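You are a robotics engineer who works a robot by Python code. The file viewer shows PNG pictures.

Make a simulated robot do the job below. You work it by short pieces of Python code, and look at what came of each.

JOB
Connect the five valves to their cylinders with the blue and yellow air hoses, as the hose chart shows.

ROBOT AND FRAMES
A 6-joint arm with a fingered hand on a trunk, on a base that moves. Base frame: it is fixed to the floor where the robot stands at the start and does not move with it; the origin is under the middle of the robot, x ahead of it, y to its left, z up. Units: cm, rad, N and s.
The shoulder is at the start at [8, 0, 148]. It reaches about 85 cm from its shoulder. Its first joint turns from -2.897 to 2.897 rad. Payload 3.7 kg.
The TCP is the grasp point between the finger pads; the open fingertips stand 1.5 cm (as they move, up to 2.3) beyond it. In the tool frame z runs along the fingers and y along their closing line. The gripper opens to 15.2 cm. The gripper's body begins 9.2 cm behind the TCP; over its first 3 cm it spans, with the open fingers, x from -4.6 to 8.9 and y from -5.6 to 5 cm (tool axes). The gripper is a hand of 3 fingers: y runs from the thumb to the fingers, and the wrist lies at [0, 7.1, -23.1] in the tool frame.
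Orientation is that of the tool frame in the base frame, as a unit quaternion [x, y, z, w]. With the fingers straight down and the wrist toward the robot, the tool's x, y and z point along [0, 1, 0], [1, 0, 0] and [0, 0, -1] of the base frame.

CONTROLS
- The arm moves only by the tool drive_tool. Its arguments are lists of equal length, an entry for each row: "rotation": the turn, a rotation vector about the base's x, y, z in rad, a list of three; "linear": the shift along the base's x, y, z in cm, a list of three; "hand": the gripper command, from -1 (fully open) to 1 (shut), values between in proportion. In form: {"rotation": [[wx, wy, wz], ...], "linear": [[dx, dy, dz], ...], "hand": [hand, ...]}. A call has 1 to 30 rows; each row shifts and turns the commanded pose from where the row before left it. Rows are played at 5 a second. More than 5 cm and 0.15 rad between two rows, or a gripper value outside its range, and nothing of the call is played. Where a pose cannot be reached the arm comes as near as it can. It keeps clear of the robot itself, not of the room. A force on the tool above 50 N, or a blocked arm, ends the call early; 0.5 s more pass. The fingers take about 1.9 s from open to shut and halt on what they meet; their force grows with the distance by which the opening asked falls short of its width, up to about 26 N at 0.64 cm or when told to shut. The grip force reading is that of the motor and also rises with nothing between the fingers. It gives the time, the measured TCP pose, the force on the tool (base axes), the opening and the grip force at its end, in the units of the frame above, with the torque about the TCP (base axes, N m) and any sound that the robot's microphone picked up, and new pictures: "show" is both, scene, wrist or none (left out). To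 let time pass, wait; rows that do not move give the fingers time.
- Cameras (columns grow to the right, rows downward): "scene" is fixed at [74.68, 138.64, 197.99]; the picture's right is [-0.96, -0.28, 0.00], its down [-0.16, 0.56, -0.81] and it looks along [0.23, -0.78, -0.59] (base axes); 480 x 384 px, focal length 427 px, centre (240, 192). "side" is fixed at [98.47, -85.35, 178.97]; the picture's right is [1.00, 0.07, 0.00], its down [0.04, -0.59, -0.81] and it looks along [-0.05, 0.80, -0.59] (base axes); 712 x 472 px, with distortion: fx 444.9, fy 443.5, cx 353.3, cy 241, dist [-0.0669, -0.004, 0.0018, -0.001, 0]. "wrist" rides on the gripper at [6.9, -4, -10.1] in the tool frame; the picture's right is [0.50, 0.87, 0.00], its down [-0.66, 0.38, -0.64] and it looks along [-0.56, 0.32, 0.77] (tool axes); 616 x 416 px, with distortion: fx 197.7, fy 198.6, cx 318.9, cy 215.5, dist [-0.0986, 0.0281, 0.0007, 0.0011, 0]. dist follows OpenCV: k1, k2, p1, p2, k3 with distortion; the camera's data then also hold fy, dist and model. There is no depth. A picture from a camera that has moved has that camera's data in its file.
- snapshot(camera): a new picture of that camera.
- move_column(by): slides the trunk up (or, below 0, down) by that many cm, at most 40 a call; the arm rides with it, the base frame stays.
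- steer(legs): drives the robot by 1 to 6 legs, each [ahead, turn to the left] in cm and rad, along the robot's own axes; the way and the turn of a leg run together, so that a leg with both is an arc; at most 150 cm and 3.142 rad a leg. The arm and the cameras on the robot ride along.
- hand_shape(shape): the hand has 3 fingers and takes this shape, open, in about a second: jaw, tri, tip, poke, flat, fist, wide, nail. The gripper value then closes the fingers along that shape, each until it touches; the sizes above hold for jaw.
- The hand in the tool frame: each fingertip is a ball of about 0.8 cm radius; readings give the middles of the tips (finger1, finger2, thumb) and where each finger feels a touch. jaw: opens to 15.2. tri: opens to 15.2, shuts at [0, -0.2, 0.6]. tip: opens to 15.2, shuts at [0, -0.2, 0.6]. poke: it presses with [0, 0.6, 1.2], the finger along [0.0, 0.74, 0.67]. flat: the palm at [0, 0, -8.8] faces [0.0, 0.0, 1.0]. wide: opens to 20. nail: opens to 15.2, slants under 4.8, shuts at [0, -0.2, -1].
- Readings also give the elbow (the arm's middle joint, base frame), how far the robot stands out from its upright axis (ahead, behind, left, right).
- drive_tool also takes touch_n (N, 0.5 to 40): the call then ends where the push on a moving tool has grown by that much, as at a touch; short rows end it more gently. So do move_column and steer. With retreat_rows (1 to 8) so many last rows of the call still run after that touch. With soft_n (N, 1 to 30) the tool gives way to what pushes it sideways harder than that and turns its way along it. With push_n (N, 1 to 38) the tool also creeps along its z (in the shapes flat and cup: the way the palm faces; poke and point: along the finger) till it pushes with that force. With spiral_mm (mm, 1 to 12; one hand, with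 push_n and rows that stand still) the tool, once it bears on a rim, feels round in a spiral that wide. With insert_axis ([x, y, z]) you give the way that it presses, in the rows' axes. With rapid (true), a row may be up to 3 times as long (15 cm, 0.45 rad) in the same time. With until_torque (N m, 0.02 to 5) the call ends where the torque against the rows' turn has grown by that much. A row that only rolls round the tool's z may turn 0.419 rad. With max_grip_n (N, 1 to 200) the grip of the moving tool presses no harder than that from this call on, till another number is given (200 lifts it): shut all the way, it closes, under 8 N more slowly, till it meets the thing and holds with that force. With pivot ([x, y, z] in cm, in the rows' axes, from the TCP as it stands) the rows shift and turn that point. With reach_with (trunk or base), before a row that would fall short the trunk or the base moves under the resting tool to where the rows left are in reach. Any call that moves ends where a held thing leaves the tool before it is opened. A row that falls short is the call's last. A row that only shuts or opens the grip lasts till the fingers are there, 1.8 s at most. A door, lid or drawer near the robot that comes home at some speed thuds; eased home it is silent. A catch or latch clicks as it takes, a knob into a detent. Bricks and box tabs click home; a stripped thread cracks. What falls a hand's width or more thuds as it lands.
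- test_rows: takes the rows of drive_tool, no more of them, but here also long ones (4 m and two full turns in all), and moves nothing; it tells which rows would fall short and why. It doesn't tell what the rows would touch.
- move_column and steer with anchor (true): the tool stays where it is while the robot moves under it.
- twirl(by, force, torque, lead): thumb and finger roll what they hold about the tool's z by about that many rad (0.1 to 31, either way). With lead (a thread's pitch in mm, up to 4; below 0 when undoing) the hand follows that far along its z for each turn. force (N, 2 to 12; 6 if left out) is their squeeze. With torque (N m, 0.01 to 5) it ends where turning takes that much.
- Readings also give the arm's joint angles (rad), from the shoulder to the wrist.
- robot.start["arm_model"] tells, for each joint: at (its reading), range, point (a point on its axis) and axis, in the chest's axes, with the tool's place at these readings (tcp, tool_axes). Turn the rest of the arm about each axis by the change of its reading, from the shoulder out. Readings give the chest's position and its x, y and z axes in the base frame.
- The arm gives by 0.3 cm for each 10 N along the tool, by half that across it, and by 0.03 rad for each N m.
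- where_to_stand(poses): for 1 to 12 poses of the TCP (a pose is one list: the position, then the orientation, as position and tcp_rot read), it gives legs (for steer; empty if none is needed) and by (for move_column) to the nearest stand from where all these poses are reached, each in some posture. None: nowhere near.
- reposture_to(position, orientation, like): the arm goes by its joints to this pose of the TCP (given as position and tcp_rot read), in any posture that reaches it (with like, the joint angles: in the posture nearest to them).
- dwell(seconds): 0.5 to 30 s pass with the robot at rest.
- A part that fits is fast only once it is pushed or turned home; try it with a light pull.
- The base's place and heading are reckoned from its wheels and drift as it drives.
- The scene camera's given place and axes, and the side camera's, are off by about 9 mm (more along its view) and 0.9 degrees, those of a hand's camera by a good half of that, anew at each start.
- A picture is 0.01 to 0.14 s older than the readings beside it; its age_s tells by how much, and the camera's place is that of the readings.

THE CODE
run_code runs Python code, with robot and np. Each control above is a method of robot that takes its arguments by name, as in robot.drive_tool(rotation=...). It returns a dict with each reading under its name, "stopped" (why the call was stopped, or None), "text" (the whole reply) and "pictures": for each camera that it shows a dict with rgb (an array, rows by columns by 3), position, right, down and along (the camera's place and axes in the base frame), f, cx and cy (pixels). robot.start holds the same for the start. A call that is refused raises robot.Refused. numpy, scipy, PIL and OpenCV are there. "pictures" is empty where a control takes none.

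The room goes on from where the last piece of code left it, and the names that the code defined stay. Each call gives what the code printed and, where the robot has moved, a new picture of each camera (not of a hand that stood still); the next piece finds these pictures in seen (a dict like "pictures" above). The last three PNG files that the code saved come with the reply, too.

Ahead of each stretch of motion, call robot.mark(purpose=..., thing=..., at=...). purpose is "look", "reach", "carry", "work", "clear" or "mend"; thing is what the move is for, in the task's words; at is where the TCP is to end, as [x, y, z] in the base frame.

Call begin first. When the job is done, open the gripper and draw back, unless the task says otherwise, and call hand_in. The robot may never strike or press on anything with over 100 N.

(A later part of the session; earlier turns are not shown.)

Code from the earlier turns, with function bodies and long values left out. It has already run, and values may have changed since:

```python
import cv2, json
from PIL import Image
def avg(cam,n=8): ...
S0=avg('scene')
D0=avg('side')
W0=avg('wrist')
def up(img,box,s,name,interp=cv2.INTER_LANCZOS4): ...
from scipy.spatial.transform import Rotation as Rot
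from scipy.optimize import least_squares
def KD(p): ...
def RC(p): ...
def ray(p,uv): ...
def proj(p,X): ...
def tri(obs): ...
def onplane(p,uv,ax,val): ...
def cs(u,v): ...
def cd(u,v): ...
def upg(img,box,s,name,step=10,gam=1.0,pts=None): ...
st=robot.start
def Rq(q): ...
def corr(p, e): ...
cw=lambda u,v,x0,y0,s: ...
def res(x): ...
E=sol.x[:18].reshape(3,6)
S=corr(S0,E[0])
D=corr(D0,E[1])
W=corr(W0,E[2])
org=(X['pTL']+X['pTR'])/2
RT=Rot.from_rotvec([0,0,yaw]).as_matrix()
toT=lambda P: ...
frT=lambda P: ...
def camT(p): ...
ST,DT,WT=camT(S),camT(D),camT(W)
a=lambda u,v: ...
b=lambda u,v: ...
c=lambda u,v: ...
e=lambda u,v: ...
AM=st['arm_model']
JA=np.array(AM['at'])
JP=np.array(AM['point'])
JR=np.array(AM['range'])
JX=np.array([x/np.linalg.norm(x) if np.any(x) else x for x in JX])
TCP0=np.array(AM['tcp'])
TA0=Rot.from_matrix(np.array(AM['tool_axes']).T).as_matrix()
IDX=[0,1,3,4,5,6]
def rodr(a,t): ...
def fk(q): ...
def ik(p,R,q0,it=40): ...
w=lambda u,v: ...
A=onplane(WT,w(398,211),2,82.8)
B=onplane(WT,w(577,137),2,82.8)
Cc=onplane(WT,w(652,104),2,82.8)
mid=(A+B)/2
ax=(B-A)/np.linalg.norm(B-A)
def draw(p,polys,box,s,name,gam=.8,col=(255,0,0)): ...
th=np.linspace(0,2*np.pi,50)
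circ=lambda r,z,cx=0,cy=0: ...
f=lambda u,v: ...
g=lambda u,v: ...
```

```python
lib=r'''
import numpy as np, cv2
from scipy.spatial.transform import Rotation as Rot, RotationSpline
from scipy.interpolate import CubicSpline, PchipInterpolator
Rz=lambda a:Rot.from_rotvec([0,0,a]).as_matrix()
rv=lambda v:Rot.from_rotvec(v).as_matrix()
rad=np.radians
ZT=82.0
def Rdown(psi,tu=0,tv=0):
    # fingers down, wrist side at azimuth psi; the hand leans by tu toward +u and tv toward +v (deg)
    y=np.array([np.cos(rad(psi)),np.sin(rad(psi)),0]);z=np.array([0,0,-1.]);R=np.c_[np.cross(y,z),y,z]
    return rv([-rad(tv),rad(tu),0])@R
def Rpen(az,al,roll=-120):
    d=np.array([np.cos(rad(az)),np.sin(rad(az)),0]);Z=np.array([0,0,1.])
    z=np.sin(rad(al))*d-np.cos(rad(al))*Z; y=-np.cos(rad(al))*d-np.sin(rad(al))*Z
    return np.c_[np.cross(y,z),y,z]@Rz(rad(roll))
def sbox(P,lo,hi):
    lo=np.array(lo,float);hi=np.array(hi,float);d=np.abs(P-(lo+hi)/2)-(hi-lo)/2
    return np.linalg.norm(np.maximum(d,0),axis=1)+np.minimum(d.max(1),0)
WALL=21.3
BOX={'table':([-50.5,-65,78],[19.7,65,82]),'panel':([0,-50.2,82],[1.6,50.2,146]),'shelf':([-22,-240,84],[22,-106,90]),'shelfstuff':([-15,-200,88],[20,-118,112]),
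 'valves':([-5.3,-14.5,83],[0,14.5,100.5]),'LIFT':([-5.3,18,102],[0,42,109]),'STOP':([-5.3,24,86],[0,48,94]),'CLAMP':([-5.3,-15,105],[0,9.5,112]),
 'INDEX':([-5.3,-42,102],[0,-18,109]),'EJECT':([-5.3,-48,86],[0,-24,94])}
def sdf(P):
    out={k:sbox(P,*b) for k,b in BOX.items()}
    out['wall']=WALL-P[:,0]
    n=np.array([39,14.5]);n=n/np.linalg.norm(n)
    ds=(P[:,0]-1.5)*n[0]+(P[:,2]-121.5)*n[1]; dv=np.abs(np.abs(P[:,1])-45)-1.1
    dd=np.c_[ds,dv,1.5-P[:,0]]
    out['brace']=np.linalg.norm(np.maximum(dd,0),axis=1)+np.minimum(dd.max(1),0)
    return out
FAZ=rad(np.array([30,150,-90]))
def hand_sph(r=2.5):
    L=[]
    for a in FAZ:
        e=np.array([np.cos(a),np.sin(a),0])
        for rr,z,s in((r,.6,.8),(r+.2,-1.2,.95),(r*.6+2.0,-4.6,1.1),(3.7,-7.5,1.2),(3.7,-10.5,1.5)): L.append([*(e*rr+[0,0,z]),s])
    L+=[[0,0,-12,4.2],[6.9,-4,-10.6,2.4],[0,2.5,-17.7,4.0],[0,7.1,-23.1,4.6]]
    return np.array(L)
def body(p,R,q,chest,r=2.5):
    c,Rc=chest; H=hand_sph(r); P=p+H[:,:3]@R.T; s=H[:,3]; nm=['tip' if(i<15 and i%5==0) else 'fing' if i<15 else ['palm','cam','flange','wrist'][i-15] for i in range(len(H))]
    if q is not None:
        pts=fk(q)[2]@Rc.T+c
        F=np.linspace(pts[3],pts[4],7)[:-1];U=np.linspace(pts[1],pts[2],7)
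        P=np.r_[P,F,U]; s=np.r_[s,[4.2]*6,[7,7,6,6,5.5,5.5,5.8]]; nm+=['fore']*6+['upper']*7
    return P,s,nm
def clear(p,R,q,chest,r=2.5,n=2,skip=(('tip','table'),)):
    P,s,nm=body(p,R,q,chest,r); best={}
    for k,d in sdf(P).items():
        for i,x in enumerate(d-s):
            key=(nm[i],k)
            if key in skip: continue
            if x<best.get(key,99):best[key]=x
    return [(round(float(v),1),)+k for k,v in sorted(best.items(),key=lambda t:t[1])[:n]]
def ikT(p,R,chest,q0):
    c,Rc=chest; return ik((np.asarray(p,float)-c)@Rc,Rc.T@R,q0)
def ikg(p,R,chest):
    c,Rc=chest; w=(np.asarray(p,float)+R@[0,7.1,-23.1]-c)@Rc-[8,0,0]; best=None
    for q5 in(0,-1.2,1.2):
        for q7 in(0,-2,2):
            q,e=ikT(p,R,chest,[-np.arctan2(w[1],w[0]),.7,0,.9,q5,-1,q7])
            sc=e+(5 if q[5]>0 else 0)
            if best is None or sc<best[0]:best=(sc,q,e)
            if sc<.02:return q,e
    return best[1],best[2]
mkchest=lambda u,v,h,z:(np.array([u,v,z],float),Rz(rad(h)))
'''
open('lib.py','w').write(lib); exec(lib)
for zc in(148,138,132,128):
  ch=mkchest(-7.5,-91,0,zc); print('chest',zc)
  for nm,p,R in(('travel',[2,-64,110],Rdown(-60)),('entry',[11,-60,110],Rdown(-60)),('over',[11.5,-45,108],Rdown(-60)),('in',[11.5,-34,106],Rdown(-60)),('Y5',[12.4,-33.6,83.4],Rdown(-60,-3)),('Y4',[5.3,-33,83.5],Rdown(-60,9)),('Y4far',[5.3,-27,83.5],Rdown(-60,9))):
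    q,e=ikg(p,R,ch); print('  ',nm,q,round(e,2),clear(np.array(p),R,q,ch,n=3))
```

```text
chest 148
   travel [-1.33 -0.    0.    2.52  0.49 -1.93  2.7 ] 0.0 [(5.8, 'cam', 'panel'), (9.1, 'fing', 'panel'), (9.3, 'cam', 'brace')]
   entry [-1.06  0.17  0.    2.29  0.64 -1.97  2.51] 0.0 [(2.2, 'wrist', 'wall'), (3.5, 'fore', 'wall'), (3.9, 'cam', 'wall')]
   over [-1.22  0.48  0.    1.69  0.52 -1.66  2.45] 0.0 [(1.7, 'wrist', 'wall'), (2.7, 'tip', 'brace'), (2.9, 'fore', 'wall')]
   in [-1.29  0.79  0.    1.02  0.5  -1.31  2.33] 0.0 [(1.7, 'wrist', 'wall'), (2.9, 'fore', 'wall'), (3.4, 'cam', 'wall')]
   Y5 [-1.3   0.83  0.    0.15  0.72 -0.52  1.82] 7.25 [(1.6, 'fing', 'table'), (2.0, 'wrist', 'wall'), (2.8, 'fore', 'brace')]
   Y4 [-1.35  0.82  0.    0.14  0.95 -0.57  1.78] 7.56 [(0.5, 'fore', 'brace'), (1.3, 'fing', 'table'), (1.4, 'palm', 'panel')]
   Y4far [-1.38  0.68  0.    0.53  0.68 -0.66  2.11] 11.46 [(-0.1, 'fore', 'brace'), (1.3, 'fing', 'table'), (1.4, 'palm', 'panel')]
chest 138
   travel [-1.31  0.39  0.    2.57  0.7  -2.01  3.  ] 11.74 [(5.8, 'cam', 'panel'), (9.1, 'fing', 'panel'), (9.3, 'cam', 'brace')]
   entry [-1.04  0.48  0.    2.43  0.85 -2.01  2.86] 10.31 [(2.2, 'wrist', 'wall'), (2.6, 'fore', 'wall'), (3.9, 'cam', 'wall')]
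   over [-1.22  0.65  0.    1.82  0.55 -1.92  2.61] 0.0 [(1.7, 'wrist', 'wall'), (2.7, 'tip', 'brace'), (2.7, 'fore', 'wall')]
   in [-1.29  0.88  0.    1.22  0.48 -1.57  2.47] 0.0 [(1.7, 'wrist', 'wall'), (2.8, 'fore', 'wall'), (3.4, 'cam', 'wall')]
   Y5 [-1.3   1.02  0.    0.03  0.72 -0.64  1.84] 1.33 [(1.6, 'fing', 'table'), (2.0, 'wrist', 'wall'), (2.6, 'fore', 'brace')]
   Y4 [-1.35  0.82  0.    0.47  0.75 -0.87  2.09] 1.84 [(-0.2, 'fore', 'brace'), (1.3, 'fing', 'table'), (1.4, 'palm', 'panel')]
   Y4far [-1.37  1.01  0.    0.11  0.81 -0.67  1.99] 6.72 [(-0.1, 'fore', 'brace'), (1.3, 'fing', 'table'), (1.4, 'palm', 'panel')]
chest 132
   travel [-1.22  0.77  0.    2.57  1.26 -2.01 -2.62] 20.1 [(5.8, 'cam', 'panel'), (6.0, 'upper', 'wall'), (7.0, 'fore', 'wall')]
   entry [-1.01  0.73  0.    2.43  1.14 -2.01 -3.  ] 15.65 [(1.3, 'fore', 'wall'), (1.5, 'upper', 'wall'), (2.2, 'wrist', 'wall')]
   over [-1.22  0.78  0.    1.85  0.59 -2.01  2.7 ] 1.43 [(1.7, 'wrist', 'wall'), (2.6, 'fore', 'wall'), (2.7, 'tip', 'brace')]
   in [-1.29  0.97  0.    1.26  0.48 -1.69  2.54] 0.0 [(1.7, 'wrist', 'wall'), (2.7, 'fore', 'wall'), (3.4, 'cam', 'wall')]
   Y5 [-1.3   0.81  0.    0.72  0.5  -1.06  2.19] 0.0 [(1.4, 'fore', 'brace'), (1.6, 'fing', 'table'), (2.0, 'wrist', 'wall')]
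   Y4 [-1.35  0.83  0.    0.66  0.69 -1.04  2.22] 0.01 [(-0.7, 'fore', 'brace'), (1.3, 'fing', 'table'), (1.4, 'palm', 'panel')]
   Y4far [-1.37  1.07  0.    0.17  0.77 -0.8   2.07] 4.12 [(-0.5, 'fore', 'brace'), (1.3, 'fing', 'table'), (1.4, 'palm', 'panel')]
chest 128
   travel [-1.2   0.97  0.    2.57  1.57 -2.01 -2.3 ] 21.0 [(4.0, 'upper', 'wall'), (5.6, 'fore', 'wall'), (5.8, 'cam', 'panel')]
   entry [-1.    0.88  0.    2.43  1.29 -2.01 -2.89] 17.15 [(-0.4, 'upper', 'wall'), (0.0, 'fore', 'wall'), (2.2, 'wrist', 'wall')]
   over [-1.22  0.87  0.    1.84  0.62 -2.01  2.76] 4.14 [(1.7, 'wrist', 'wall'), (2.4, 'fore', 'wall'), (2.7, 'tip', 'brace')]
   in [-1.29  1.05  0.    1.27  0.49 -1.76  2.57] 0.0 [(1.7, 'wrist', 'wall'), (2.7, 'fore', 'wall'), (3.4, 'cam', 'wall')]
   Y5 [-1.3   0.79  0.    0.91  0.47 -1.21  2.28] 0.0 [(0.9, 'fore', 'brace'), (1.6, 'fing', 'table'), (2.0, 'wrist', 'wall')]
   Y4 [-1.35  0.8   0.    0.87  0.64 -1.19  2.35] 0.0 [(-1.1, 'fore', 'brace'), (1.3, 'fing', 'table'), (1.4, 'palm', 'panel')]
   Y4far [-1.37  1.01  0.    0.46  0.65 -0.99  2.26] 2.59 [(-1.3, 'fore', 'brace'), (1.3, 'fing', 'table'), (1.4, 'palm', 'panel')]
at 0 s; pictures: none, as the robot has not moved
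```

```python
lib2=r'''
class G: pass
g=G(); g.r=robot.start; g.hand=-1.0; g.log=[]
def toT(P): return (np.asarray(P,float)-g.org)@g.RT
def frT(P): return np.asarray(P,float)@g.RT.T+g.org
def pose(r=None):
    r=r or g.r; return toT(r['position']), g.RT.T@Rot.from_quat(r['tcp_rot']).as_matrix()
def chest(r=None):
    r=r or g.r; return toT(r['chest position']), g.RT.T@Rot.from_matrix(np.array(r['chest axes']).T).as_matrix()
def hv(rr): return float(np.clip(1-2*(2*rr-1.6)/15.2,-1,1))
def plan(wps,v=4.0,w=.125,start=None,ease=2.0,nmin=2):
    p,R=start or pose(); P=[p];Rs=[R];t=[0]
    for wp in wps:
        pp=np.array(wp[0],float);RR=Rs[-1] if wp[1] is None else wp[1]
        vv=wp[2] if len(wp)>2 else v
        t.append(t[-1]+max(np.linalg.norm(pp-P[-1])/vv,Rot.from_matrix(RR@Rs[-1].T).magnitude()/w,.05));P.append(pp);Rs.append(RR)
    t=np.array(t);fp=PchipInterpolator(t,np.array(P))
    Q=Rot.from_matrix(np.array(Rs)).as_quat()
    for i in range(1,len(Q)):
        if Q[i]@Q[i-1]<0:Q[i]*=-1
    fq=PchipInterpolator(t,Q)
    n=max(nmin,int(np.ceil(t[-1]+ease)))
    while True:
        k=np.arange(n)+.5; s=np.minimum(1,np.minimum(k,n-k)/max(ease,.5)); s=np.cumsum(s)/s.sum()*t[-1]
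        pp=np.r_[[p],fp(s)];RR=np.r_[[R],Rot.from_quat(fq(s)).as_matrix()]
        dl=np.linalg.norm(np.diff(pp,axis=0),axis=1);da=Rot.from_matrix(RR[1:]@RR[:-1].transpose(0,2,1)).magnitude()
        if dl.max()<4.9 and da.max()<.148:return pp,RR
        n+=1
def check(path,ch=None,q=None,r=2.5,verbose=False,skip=(('tip','table'),)):
    pp,RR=path; ch=ch or chest(); q=np.array(g.r['joint angles'] if q is None else q,float); worst={};emax=0;dq=0;mg=9;Q=[]
    for i,(p,R) in enumerate(zip(pp,RR)):
        qn,e=ikT(p,R,ch,q)
        if i:dq=max(dq,np.abs(qn-q).max())
        q=qn;emax=max(emax,e);Q.append(q)
        m=np.minimum(q-JR[:,0],JR[:,1]-q)[IDX].min()
        if i:mg=min(mg,m)
        c=clear(p,R,q,ch,r,n=3,skip=skip)
        for x in c:
            if x[0]<worst.get(x[1:],(99,))[0]:worst[x[1:]]=(x[0],i)
        if verbose:print(i,p,q,round(e,2),c[:2])
    print('rows',len(pp)-1,'ikerr %.2f dq %.2f jmargin %.2f'%(emax,dq,mg),'q_end',q,sorted([(v[0],*k,v[1]) for k,v in worst.items()])[:3])
    g.ok=emax<.3
    return q
def rows(path,hand=None):
    pp,RR=path;n=len(pp)-1
    lin=np.diff(pp,axis=0)@g.RT.T; rot=Rot.from_matrix(RR[1:]@RR[:-1].transpose(0,2,1)).as_rotvec()@g.RT.T
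    h=np.full(n,g.hand) if hand is None else (np.full(n,hand) if np.isscalar(hand) else np.array(hand))
    return rot,lin,h
def note(r,quiet=False):
    g.r=r;g.log.append({k:v for k,v in r.items() if k!='pictures'})
    if not quiet:
        p,R=pose(); print('t',r['time'],'stop',r['stopped'],'p',p,'F',np.array(r['force'])@g.RT,'w',r['grip_width'],'gf',r['finger_force'],{k:v for k,v in r.items() if k not in KN})
    return r
KN=set(robot.start.keys())
def run(path,hand=None,quiet=False,**kw):
    rot,lin,h=rows(path,hand);n=len(h);k=int(np.ceil(n/30));ed=np.round(np.linspace(0,n,k+1)).astype(int)
    for a,b in zip(ed[:-1],ed[1:]):
        r=robot.drive_tool(rotation=rot[a:b].tolist(),linear=lin[a:b].tolist(),hand=h[a:b].tolist(),**kw); g.hand=float(h[b-1])
        note(r,quiet or (b<n and not r['stopped']))
        if r['stopped']:break
    p,R=pose()
    if not quiet:print('   off target',p-path[0][-1],'ang %.3f'%Rot.from_matrix(R@path[1][-1].T).magnitude())
    return r
def mark(purpose,thing,p): robot.mark(purpose=purpose,thing=thing,at=[round(float(x),1) for x in frT(p)])
'''
_org,_RT=org.copy(),RT.copy()
open('lib2.py','w').write(lib2); exec(lib2); g.org=_org.copy(); g.RT=_RT.copy(); g.org0=_org.copy(); g.RT0=_RT.copy()
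c0,Rc0=chest(); print(c0,np.degrees(np.arctan2(Rc0[1,0],Rc0[0,0])))
ptrav=c0*[1,1,0]+Rc0@[17,24,102]; Rtrav=Rc0@Rdown(-60)
path=plan([(ptrav,Rtrav)]); check(path)
rot,lin,h=rows(path); print(robot.test_rows(rotation=rot.tolist(),linear=lin.tolist(),hand=h.tolist())['text'])
def sim_legs(x,legs):
    x=np.array(x,float);out=[x.copy()]
    for d,a in legs:
        for i in range(20):
            x[2]+=a/40;x[:2]+=d/20*np.array([np.cos(x[2]),np.sin(x[2])]);x[2]+=a/40;out.append(x.copy())
    return np.array(out)
x0=[c0[0],c0[1],np.arctan2(Rc0[1,0],Rc0[0,0])]
def f_(z): return (sim_legs(x0,[[12,-z[0]],[z[1],0],[z[2],z[0]-x0[2]]])[-1]-[-55,-91.5,0])[:2].tolist()+[(z[2]-40)*.1]
z=least_squares(f_,[1.3,40,40]).x; legs=[[12,-z[0]],[z[1],0],[z[2],z[0]-x0[2]]]; print(legs)
tr=sim_legs(x0,legs); print(tr[::10], np.hypot(tr[:,0]+45.3,tr[:,1]+60.4).min())
```

```text
[-112.48  -26.49  147.89] 9.837158699114385
rows 11 ikerr 6.06 dq 0.24 jmargin 0.00 q_end [-0.96 -0.16  0.    2.31  0.64 -1.76  2.26] [(21.5, 'fing', 'table', 0), (26.4, 'palm', 'table', 0), (29.6, 'flange', 'table', 0)]
would fall short: row 1, 2, 3, 4, 5, 6, 7, 8, 9, 10, 11 (row 1: joint 5 at its end (1 is at the shoulder); short by 0.7 cm and 0.017 rad; another posture of the arm reaches the last pose; with reach_with the robot looks for a place from which the rows are in reach)
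fingertips at the last pose, as now bent (base frame): [[25.5, 23.9, 101.4], [12.8, 16.7, 101.3], [12.9, 31.2, 101.3]]
[[12, np.float64(-1.344840995030221)], [np.float64(42.062333912400085), 0], [np.float64(40.0), np.float64(1.1731501866894727)]]
[[-112.48  -26.49    0.17]
 [-106.67  -27.45   -0.5 ]
 [-102.73  -31.82   -1.17]
 [ -94.58  -51.21   -1.17]
 [ -86.44  -70.6    -1.17]
 [ -73.88  -85.8    -0.59]
 [ -55.    -91.5    -0.  ]] 32.57759966603041
at 0 s; pictures: scene, wrist, side
```

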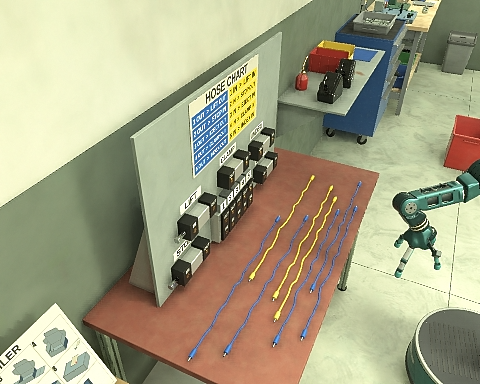

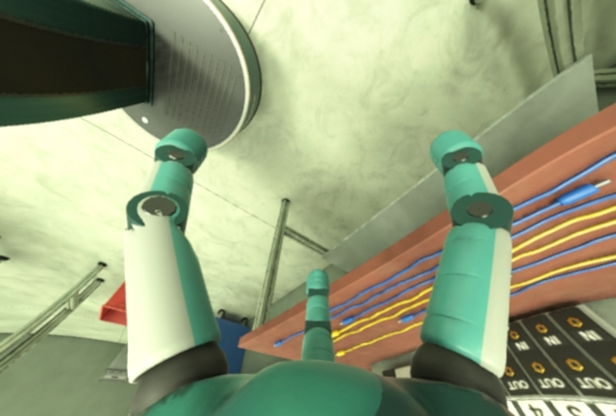

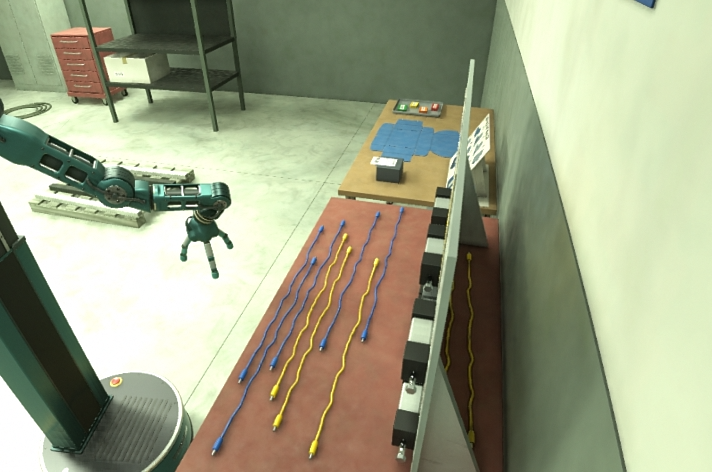

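```python
lib3=r'''
def fkT(q,ch):
    p,R,_,_=fk(q); return ch[0]+ch[1]@p, ch[1]@R
def jwps(qa,qb,ch,n=5): return [fkT(np.array(qa)+(np.array(qb)-np.array(qa))*s,ch) for s in np.linspace(0,1,n+1)[1:]]
def base(r=None):
    c,Rc=chest(r); return np.array([c[0],c[1],np.arctan2(Rc[1,0],Rc[0,0])])
'''
open('lib3.py','w').write(lib3); exec(lib3)
ch=chest(); qb,e=ikg(ptrav,Rtrav,ch)
path=plan(jwps(g.r['joint angles'],qb,ch)); check(path)
rot,lin,h=rows(path); tt=robot.test_rows(rotation=rot.tolist(),linear=lin.tolist(),hand=h.tolist())['text']; print(tt)
if g.ok and 'short' not in tt.split('\n')[0][:20]:
    mark('reach','yellow hose behind the panel',[12.4,-33.6,83.4])
    run(path,hand=hv(2.9))
    print(g.r['text'])
    r=note(robot.steer(legs=[[float(a),float(b)] for a,b in legs])); print(r['text']); print(base())
```

```text
rows 13 ikerr 0.28 dq 0.18 jmargin 0.00 q_end [-0.96 -0.16  0.    2.31  0.64 -1.76  2.26] [(21.5, 'fing', 'table', 0), (26.4, 'palm', 'table', 0), (29.6, 'flange', 'table', 0)]
every row is in reach
fingertips at the last pose, as now bent (base frame): [[25.5, 23.9, 101.4], [12.8, 16.6, 101.3], [12.9, 31.2, 101.4]]
t 3.0 stop None p [-99.79  -0.1  101.9 ] F [-0.07  1.   -0.2 ] w 4.07 gf 0.1 {"joints allow a turn about the tool's z of": [0.698, -0.349]}
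   off target [ 0.04 -0.18 -0.1 ] ang 0.005
time: 3.0
position: [17.02, 23.8, 101.9]
tcp_rot: [0.966, 0.26, 0.002, -0.001]
force: [0.1, 1.0, -0.2]
torque: [0.0, -0.02, -0.03]
grip_width: 4.07
finger_force: 0.1
shape: jaw
fingertips: [[2.45, 1.4, 0.63], [-2.48, 1.46, 0.6], [0.07, -2.9, 0.59]]
joint angles: [-0.962, -0.162, 0.0, 2.309, 0.634, -1.759, 2.251]
elbow: [6.87, -1.53, 113.84]
joints allow a turn about the tool's z of: [0.698, -0.349]
trunk travel left (down, up): [-84.0, 0.0]
robot x, y, heading: [0.18, 0.11, -0.003]
stands out: [26.8, 26.8, 33.7, 30.4]
chest position: [0.01, -0.05, 147.89]
chest axes: [[1.0, 0.0, 0.0], [0.0, 1.0, 0.0001], [0.0, -0.0001, 1.0]]
t 12.3 stop None p [-39.66 -69.8  101.84] F [0.22 1.05 0.9 ] w 4.07 gf 0.0 {'cut short': 'leg 3'}
time: 12.3
position: [64.36, -55.15, 101.84]
tcp_rot: [0.986, 0.167, 0.001, 0.001]
force: [0.4, 1.0, 0.9]
torque: [0.01, 0.03, 0.02]
grip_width: 4.07
finger_force: 0.0
shape: jaw
fingertips: [[2.45, 1.4, 0.63], [-2.48, 1.46, 0.6], [0.07, -2.9, 0.59]]
joint angles: [-0.962, -0.162, 0.0, 2.304, 0.632, -1.758, 2.25]
elbow: [49.2, -78.44, 113.83]
trunk travel left (down, up): [-84.0, 0.0]
robot x, y, heading: [42.85, -75.74, -0.189]
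stands out: [26.8, 26.8, 33.8, 30.4]
chest position: [43.01, -75.6, 147.95]
chest axes: [[0.9815, -0.1912, -0.0007], [0.1912, 0.9815, -0.0002], [0.0007, 0.0, 1.0]]
cut short: leg 3
[-57.2  -93.6   -0.02]
at 12 s; pictures: scene, wrist, side
```

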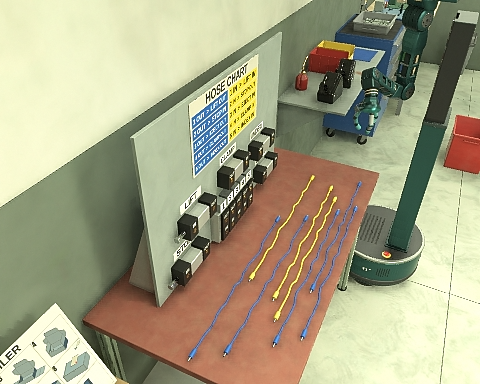

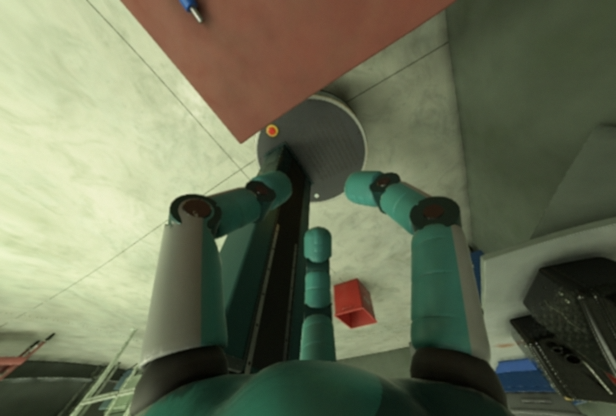

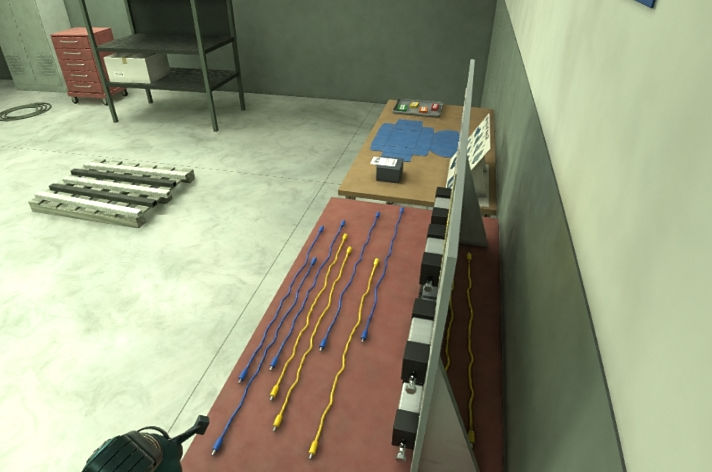

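```python
ES,ED,EW=E[0].copy(),E[1].copy(),E[2].copy()
def camT(p,org=None,RT=None):
    org=g.org if org is None else org; RT=g.RT if RT is None else RT
    q=dict(p); q['position']=(p['position']-org)@RT
    for k in('right','down','along'): q[k]=p[k]@RT
    return q
def getS(p): return camT(corr(p,ES),g.org0,g.RT0)
def getD(p): return camT(corr(p,ED),g.org0,g.RT0)
def getW(p): return camT(corr(p,EW))
def boxl(lo,hi):
    x,y,z=zip(lo,hi); L=[]
    for k in z: L.append([[x[0],y[0],k],[x[1],y[0],k],[x[1],y[1],k],[x[0],y[1],k],[x[0],y[0],k]])
    for i in x:
        for j in y: L.append([[i,j,z[0]],[i,j,z[1]]])
    return L
def cross(p,s=.5): return [[np.array(p)-s*e,np.array(p)+s*e] for e in np.eye(3)]
def tipsT(r=None):
    r=r or g.r;p,R=pose(r);return p+np.array(r['fingertips'])@R.T
s1,d1,w1=getS(seen['scene']),getD(seen['side']),getW(seen['wrist'])
print(seen['scene']['position'])
bx=base()
env=boxl(*BOX['table'])+[[[-45.3,-60.4,0],[-45.3,-60.4,78]],[[21.7,-60,0],[21.7,-240,0]],[[21.7,-108.6,88],[-21.4,-108.6,88],[-21.4,-200,88]]]
ov=env+[circ(26.6,24,*bx[:2])]+sum([cross(t) for t in tipsT()],[])+cross([-43.75,-49.54,82.7])
draw(s1,ov,(320,0,480,300),4,'a.png'); draw(w1,ov,(0,0,616,416),2,'b.png',gam=.6); draw(d1,ov,(60,380,260,472),5,'c.png')
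```

```text
[ 74.68 138.64 197.99]
at 12 s; pictures: a.png, b.png, c.png
```

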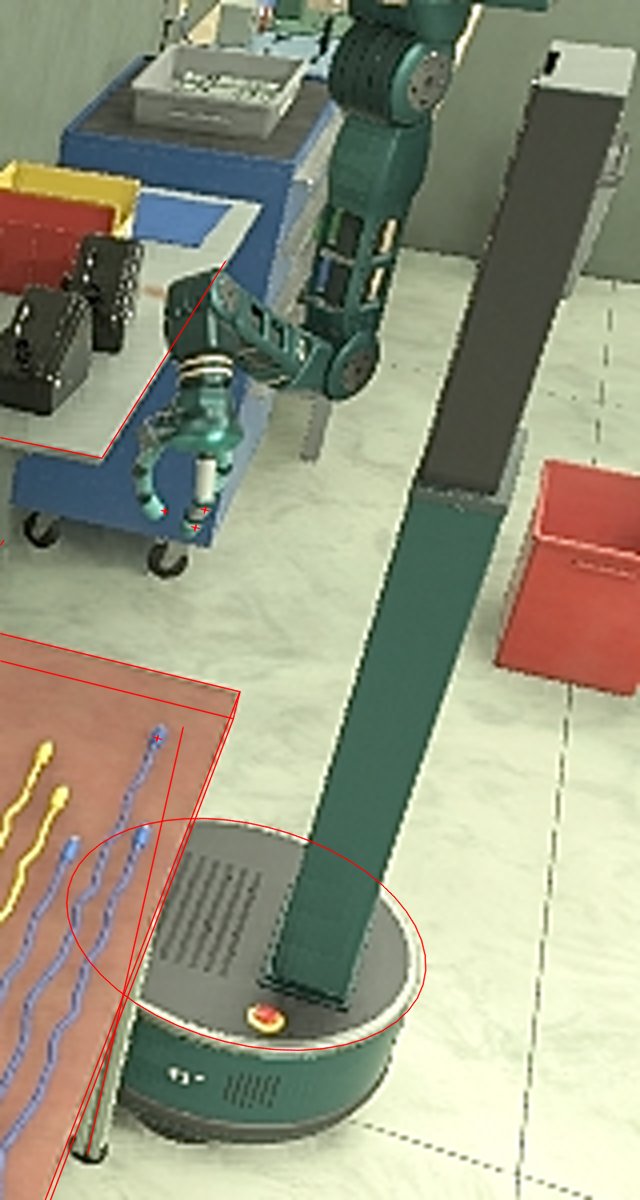

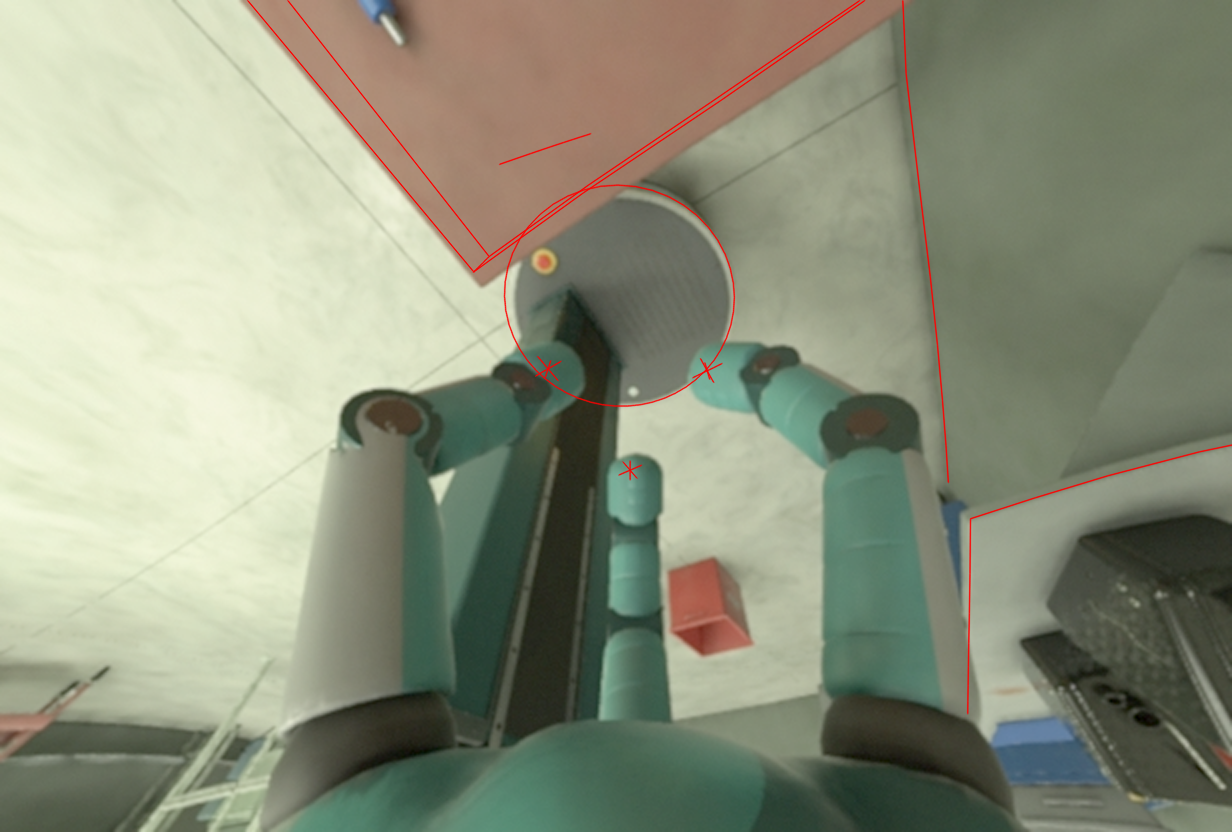

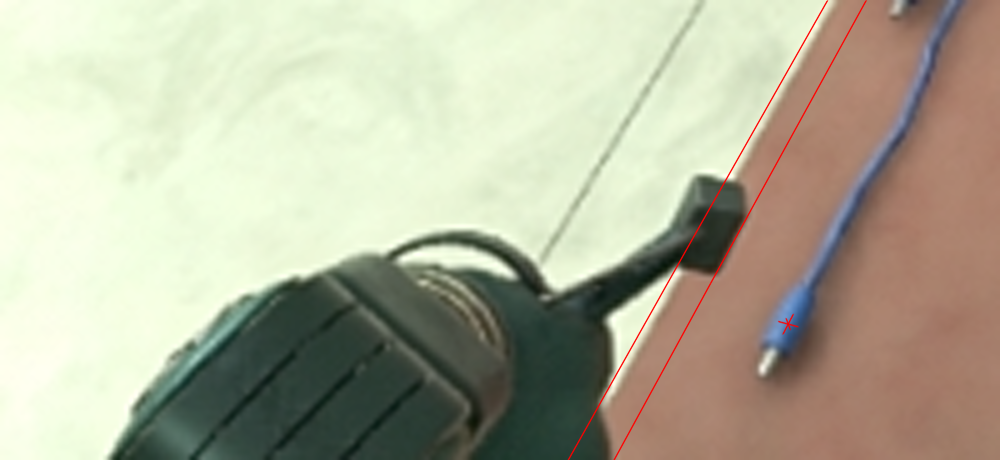

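```python
def camTool(p,r):
    R=Rq(r['tcp_rot']); q=dict(p); q['position']=(p['position']-r['position'])@R
    for k in('right','down','along'): q[k]=p[k]@R
    return q
W1=avg('wrist',4)
for p,r in((robot.start['pictures']['wrist'],robot.start),(W0,robot.start),(seen['wrist'],g.r),(W1,g.r)):
    q=camTool(p,r); print(q['position'],np.round(RC(q),4).tolist())
q=camTool(W1,g.r)
print(proj(q,np.array(g.r['fingertips'])))
upg(W1['rgb'],(150,140,480,380),4,'a.png',gam=.6,pts=proj(q,np.array(g.r['fingertips'])))
r=robot.snapshot(camera='wrist'); print(r.keys())
```

```text
[ 6.72 -4.14 -9.96] [[0.4985, 0.8668, -0.0018], [-0.6649, 0.3811, -0.6423], [-0.5562, 0.3214, 0.7664]]
[ 6.72 -4.14 -9.96] [[0.4985, 0.8668, -0.0018], [-0.6649, 0.3811, -0.6423], [-0.5562, 0.3214, 0.7664]]
[  6.73  -3.83 -10.04] [[0.4999, 0.8661, -0.0019], [-0.6644, 0.382, -0.6424], [-0.5557, 0.3224, 0.7663]]
[  6.73  -3.83 -10.04] [[0.4999, 0.8661, -0.0019], [-0.6644, 0.382, -0.6424], [-0.5557, 0.3224, 0.7663]]
[[356.98 183.07]
 [318.36 232.81]
 [277.84 182.29]]
dict_keys(['stopped', 'text', 'taken', 'pictures'])
at 12 s; pictures: a.png
```

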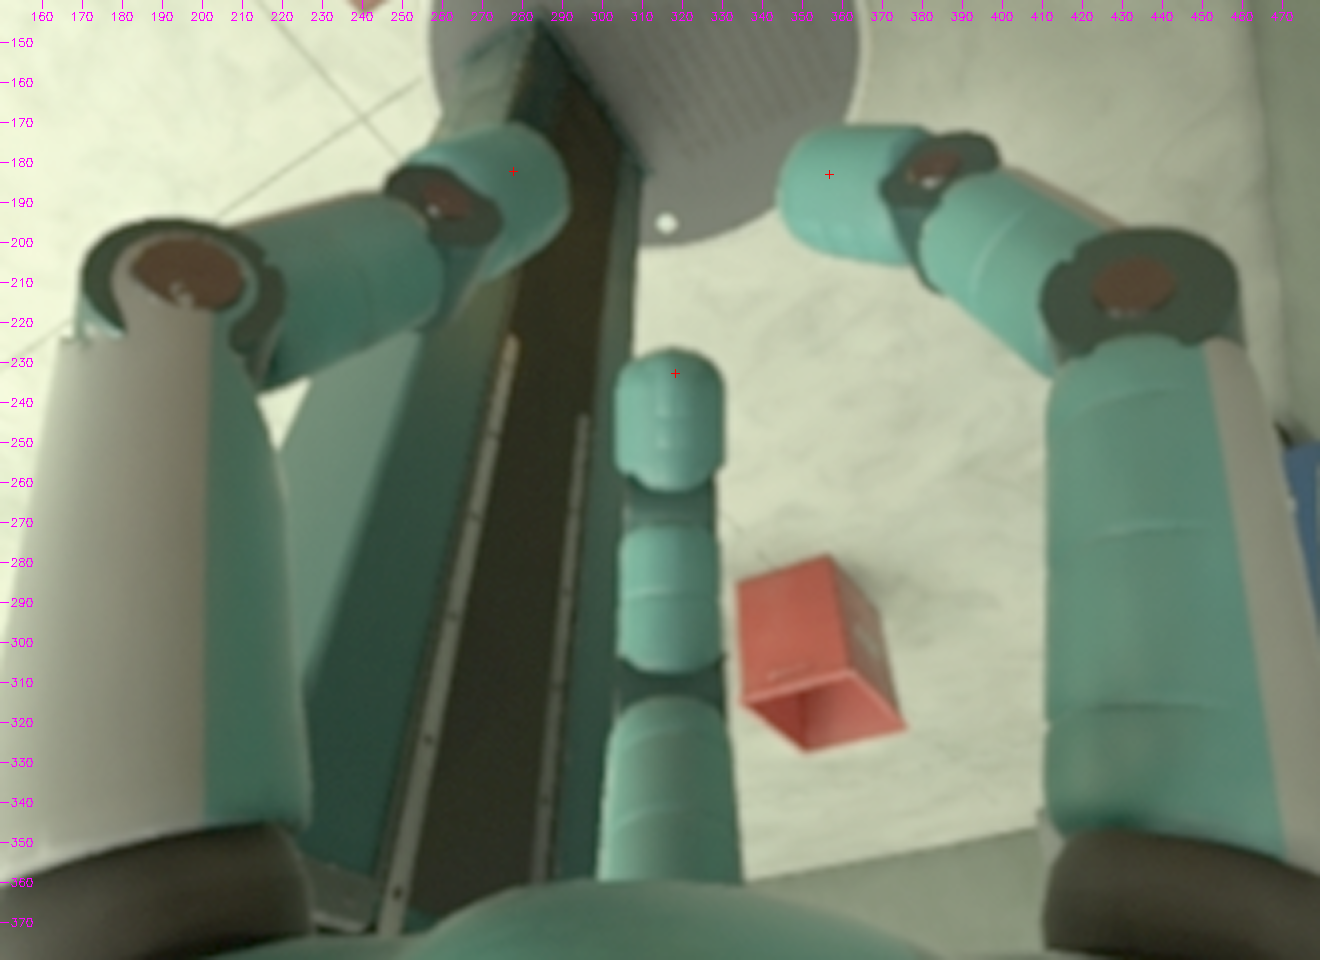

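```python
CAMN=np.array([6.9,-4,-10.1]); RN=Rot.from_matrix(np.array([[0.4995,0.8663,-0.0018],[-0.6646,0.3816,-0.6424],[-0.556,0.322,0.7663]])).as_matrix()
def camN(p):
    q=dict(p);q['position']=CAMN.copy();q['right'],q['down'],q['along']=RN;return q
qn=camN(W1)
def fplane(q,uv,az,off):
    e=np.array([np.cos(rad(az)),np.sin(rad(az)),0]);n=np.array([-e[1],e[0],0]); n*=np.sign(n@q['position'])
    v=ray(q,uv);t=(off-n@q['position'])/(n@v);P=q['position']+t*v;return round(P@e,2),round(P[2],2)
for nm,uv,az,off in(('PIP1',(433,211),30,.95),('DIP1',(383,182),30,.85),('PIPt',(196,208),-90,.95),('DIPt',(261,189),-90,.85),('tip1',(359,186),30,0),('tipt',(277,185),-90,0),('base1',(450,352),30,.9),('baset',(185,352),-90,.9),('out PIP1',(460,212),30,.8),('in PIP1',(410,212),30,.8)):
    print(nm,fplane(qn,uv,az,off))
qn0=camN(W0)
for nm,uv,az,off in(('open PIP1',(480,209),30,.95),('open DIP1',(460,157),30,.85),('tip',(454,146),30,0)): print(nm,fplane(qn0,uv,az,off))
draw(s1,[],(345,55,420,145),11,'a.png')
```

```text
PIP1 (np.float64(5.42), np.float64(-4.55))
DIP1 (np.float64(4.27), np.float64(-1.37))
PIPt (np.float64(5.77), np.float64(-4.57))
DIPt (np.float64(3.86), np.float64(-1.69))
tip1 (np.float64(2.91), np.float64(0.54))
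tipt (np.float64(3.04), np.float64(0.58))
base1 (np.float64(4.03), np.float64(-8.85))
baset (np.float64(4.13), np.float64(-8.87))
out PIP1 (np.float64(6.19), np.float64(-4.92))
in PIP1 (np.float64(4.71), np.float64(-4.01))
open PIP1 (np.float64(6.69), np.float64(-5.23))
open DIP1 (np.float64(7.73), np.float64(-2.05))
tip (np.float64(8.55), np.float64(0.21))
at 12 s; pictures: a.png
```

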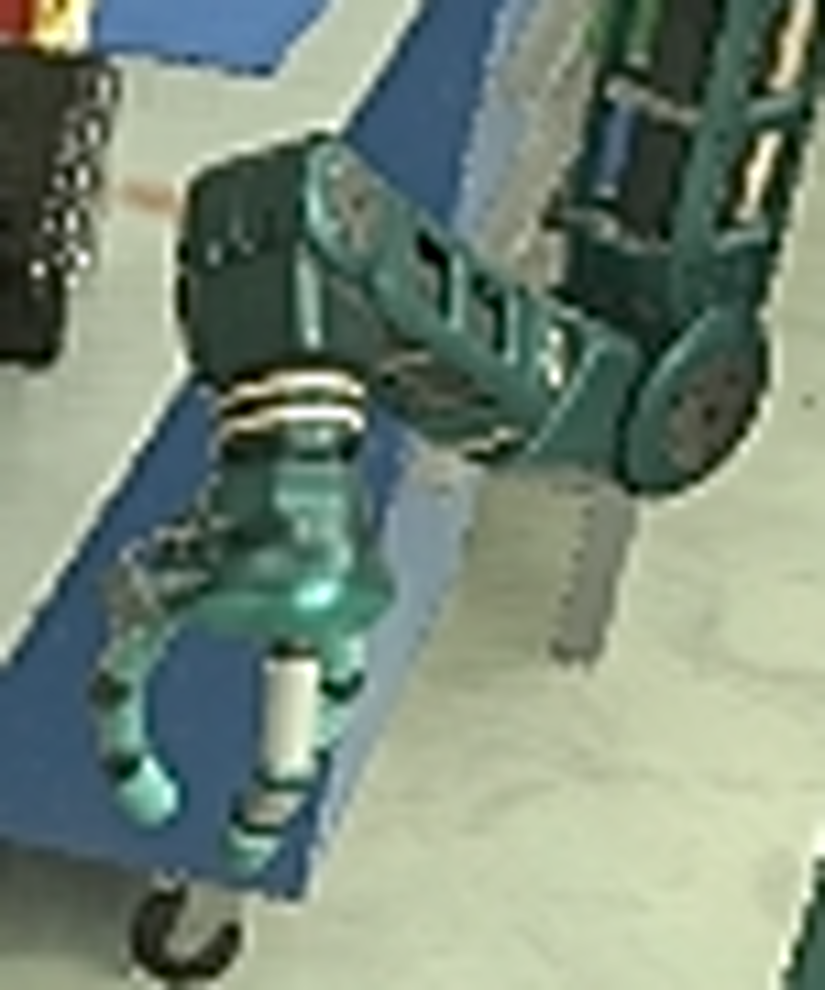

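```python
lib4=r'''
def hand_sph(r=2.5):
    L=[]
    for a in FAZ:
        e=np.array([np.cos(a),np.sin(a),0])
        for rr,z,s in((r,.6,.8),(4.1+.85*(r-2.9),-1.5,.9),(5.55+.55*(r-2.9),-4.5,1.05),(4.7+.25*(r-2.9),-7,1.1),(3.7,-10.2,1.4)): L.append([*(e*rr+[0,0,z]),s])
    L+=[[0,0,-12,4.4],[7.2,-4.15,-10.9,1.8],[0,2.5,-17.7,3.8],[0,7.1,-23.1,4.6]]
    return np.array(L)
'''
open('lib4.py','w').write(lib4); exec(lib4)
w1=getW(W1)
k=lambda u,v:cw(u,v,0,0,2)
print('corner',onplane(w1,k(482,287),2,82))
print('right edge',onplane(w1,np.array([k(636,182),k(770,88),k(905,2)]),2,82))
print('front edge',onplane(w1,np.array([k(240,2),k(400,190)]),2,82))
print('B2R tip',onplane(w1,k(402,43),2,82.65),'shoulder',onplane(w1,k(385,13),2,82.65))
print('wall',onplane(w1,np.array([k(892,20),k(905,150),k(925,330),k(943,480)]),2,0))
print('shelf',onplane(w1,k(962,513),2,88),onplane(w1,k(1230,436),2,88))
print('shelf tri',tri([(w1,k(962,513)),(s1,g_:=cw(427,572,260,0,5))]))
print('B2R in D',onplane(d1,cw(765,375,60,380,5),2,82.65),onplane(d1,cw(778,346,60,380,5),2,82.65))
print('tFR S',onplane(s1,cw(237,694,320,0,4),2,82), 'front edge D',onplane(d1,cw(826,2,60,380,5),2,82),onplane(d1,cw(610,400,60,380,5),2,82))
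print('tips from S',[onplane(s1,cw(*uv,345,55,11),2,101.25) for uv in((152,800),(250,848))],tipsT())
print('cam from D',onplane(d1,cw(712,215,60,380,5),2,w1['position'][2]+1),w1['position'])
```

```text
corner [-50.77 -66.24  82.  ]
right edge [[-37.11 -66.3   82.  ]
 [-27.62 -65.92  82.  ]
 [-20.07 -66.14  82.  ]]
front edge [[-50.96 -48.33  82.  ]
 [-50.88 -58.23  82.  ]]
B2R tip [-44.64 -53.57  82.65] shoulder [-44.47 -52.39  82.65]
wall [[  20.1   -75.47    0.  ]
 [  19.62 -100.77   -0.  ]
 [  18.52 -155.07    0.  ]
 [  19.7  -237.14    0.  ]]
shelf [ -22.19 -107.05   88.  ] [  -1.6  -107.26   88.  ]
shelf tri (array([ -21.63, -108.37,   87.71]), [2.4, 0.8])
B2R in D [-43.61 -52.04  82.65] [-43.69 -50.63  82.65]
tFR S [-50.36 -64.24  82.  ] front edge D [-50.49 -32.41  82.  ] [-50.1  -54.68  82.  ]
tips from S [array([-35.8 , -69.25, 101.25]), array([-40.61, -66.73, 101.25])] [[-36.84 -69.84 101.22]
 [-41.12 -72.28 101.24]
 [-41.01 -67.23 101.24]]
cam from D [-34.56 -60.6  112.79] [-35.58 -63.22 111.79]
at 12 s; pictures: none, as the robot has not moved
```

```python
def shiftT(d,dyaw=0,about=None):
    # true T coordinates = old T coordinates turned by dyaw about 'about', plus d
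    about=np.zeros(3) if about is None else np.array([about[0],about[1],0.]); b=frT(about); d=np.r_[d,np.zeros(3-len(d))]
    g.RT=g.RT@Rz(-dyaw); g.org=b-(about+d)@g.RT.T
shiftT([.9,1.6]); print(base())
legs=[[12,0.05],[36,0]]; print(sim_legs(base(),legs)[-1])
r=note(robot.steer(legs=legs)); print(r['text']); print(base())
```

```text
[-56.3  -92.    -0.02]
[ -8.32 -90.89   0.03]
t 15.9 stop stopped in leg 1: the robot was blocked (the scanner: something stands in the base's way); the commanded pose is now the measured one p [-34.   -68.08 101.81] F [ 0.13 -0.18 -0.1 ] w 4.07 gf 0.1 {'stops so far': 1, 'stopped in leg 1': "the robot was blocked (the scanner: something stands in the base's way); the commanded pose is now the measured one"}
time: 15.9
position: [69.07, -55.84, 101.81]
tcp_rot: [0.984, 0.176, 0.002, 0.001]
force: [0.1, -0.2, -0.1]
torque: [0.01, 0.03, -0.01]
grip_width: 4.07
finger_force: 0.1
shape: jaw
fingertips: [[2.45, 1.4, 0.63], [-2.48, 1.46, 0.6], [0.07, -2.9, 0.59]]
joint angles: [-0.962, -0.162, 0.0, 2.304, 0.632, -1.758, 2.25]
elbow: [54.45, -79.45, 113.68]
trunk travel left (down, up): [-84.0, 0.0]
robot x, y, heading: [48.14, -76.78, -0.171]
stands out: [26.8, 26.8, 33.8, 30.4]
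chest position: [48.31, -76.55, 147.96]
chest axes: [[0.985, -0.1724, 0.0001], [0.1724, 0.985, 0.0], [-0.0001, 0.0001, 1.0]]
stops so far: 1
stopped in leg 1: the robot was blocked (the scanner: something stands in the base's way); the commanded pose is now the measured one
[-50.92 -92.03  -0.  ]
at 16 s; pictures: scene, wrist, side
```

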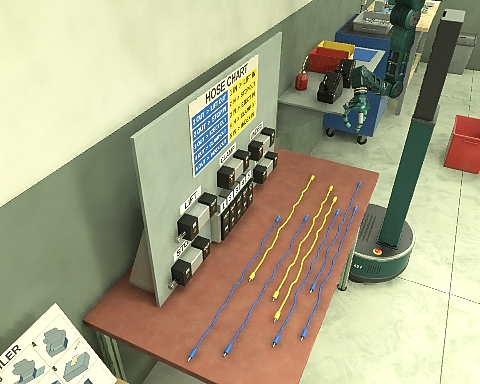

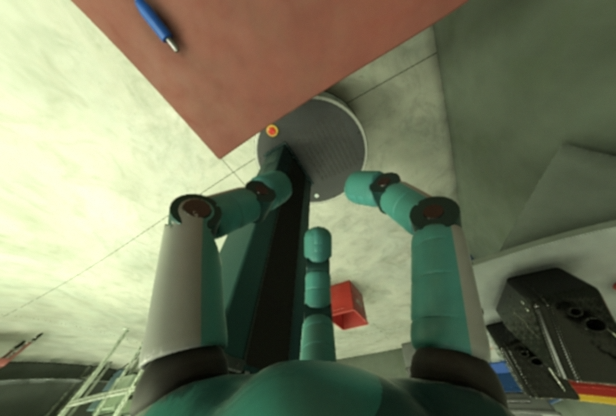

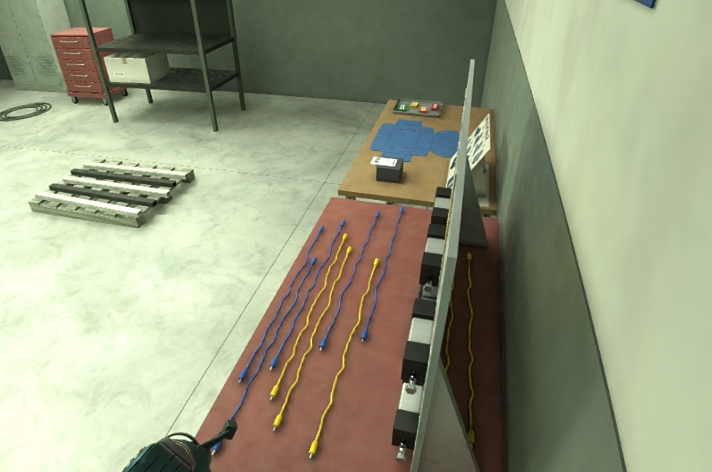

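```python
W2=avg('wrist',4); w2=getW(W2); w1=getW(W1)
upg(W2['rgb'],(400,180,616,330),5,'a.png',gam=.5)
upg(W1['rgb'],(400,180,616,330),5,'b.png',gam=.5)
upg(W2['rgb'],(60,0,480,210),3,'c.png',gam=.6,step=20)
```

```text
at 16 s; pictures: a.png, b.png, c.png
```

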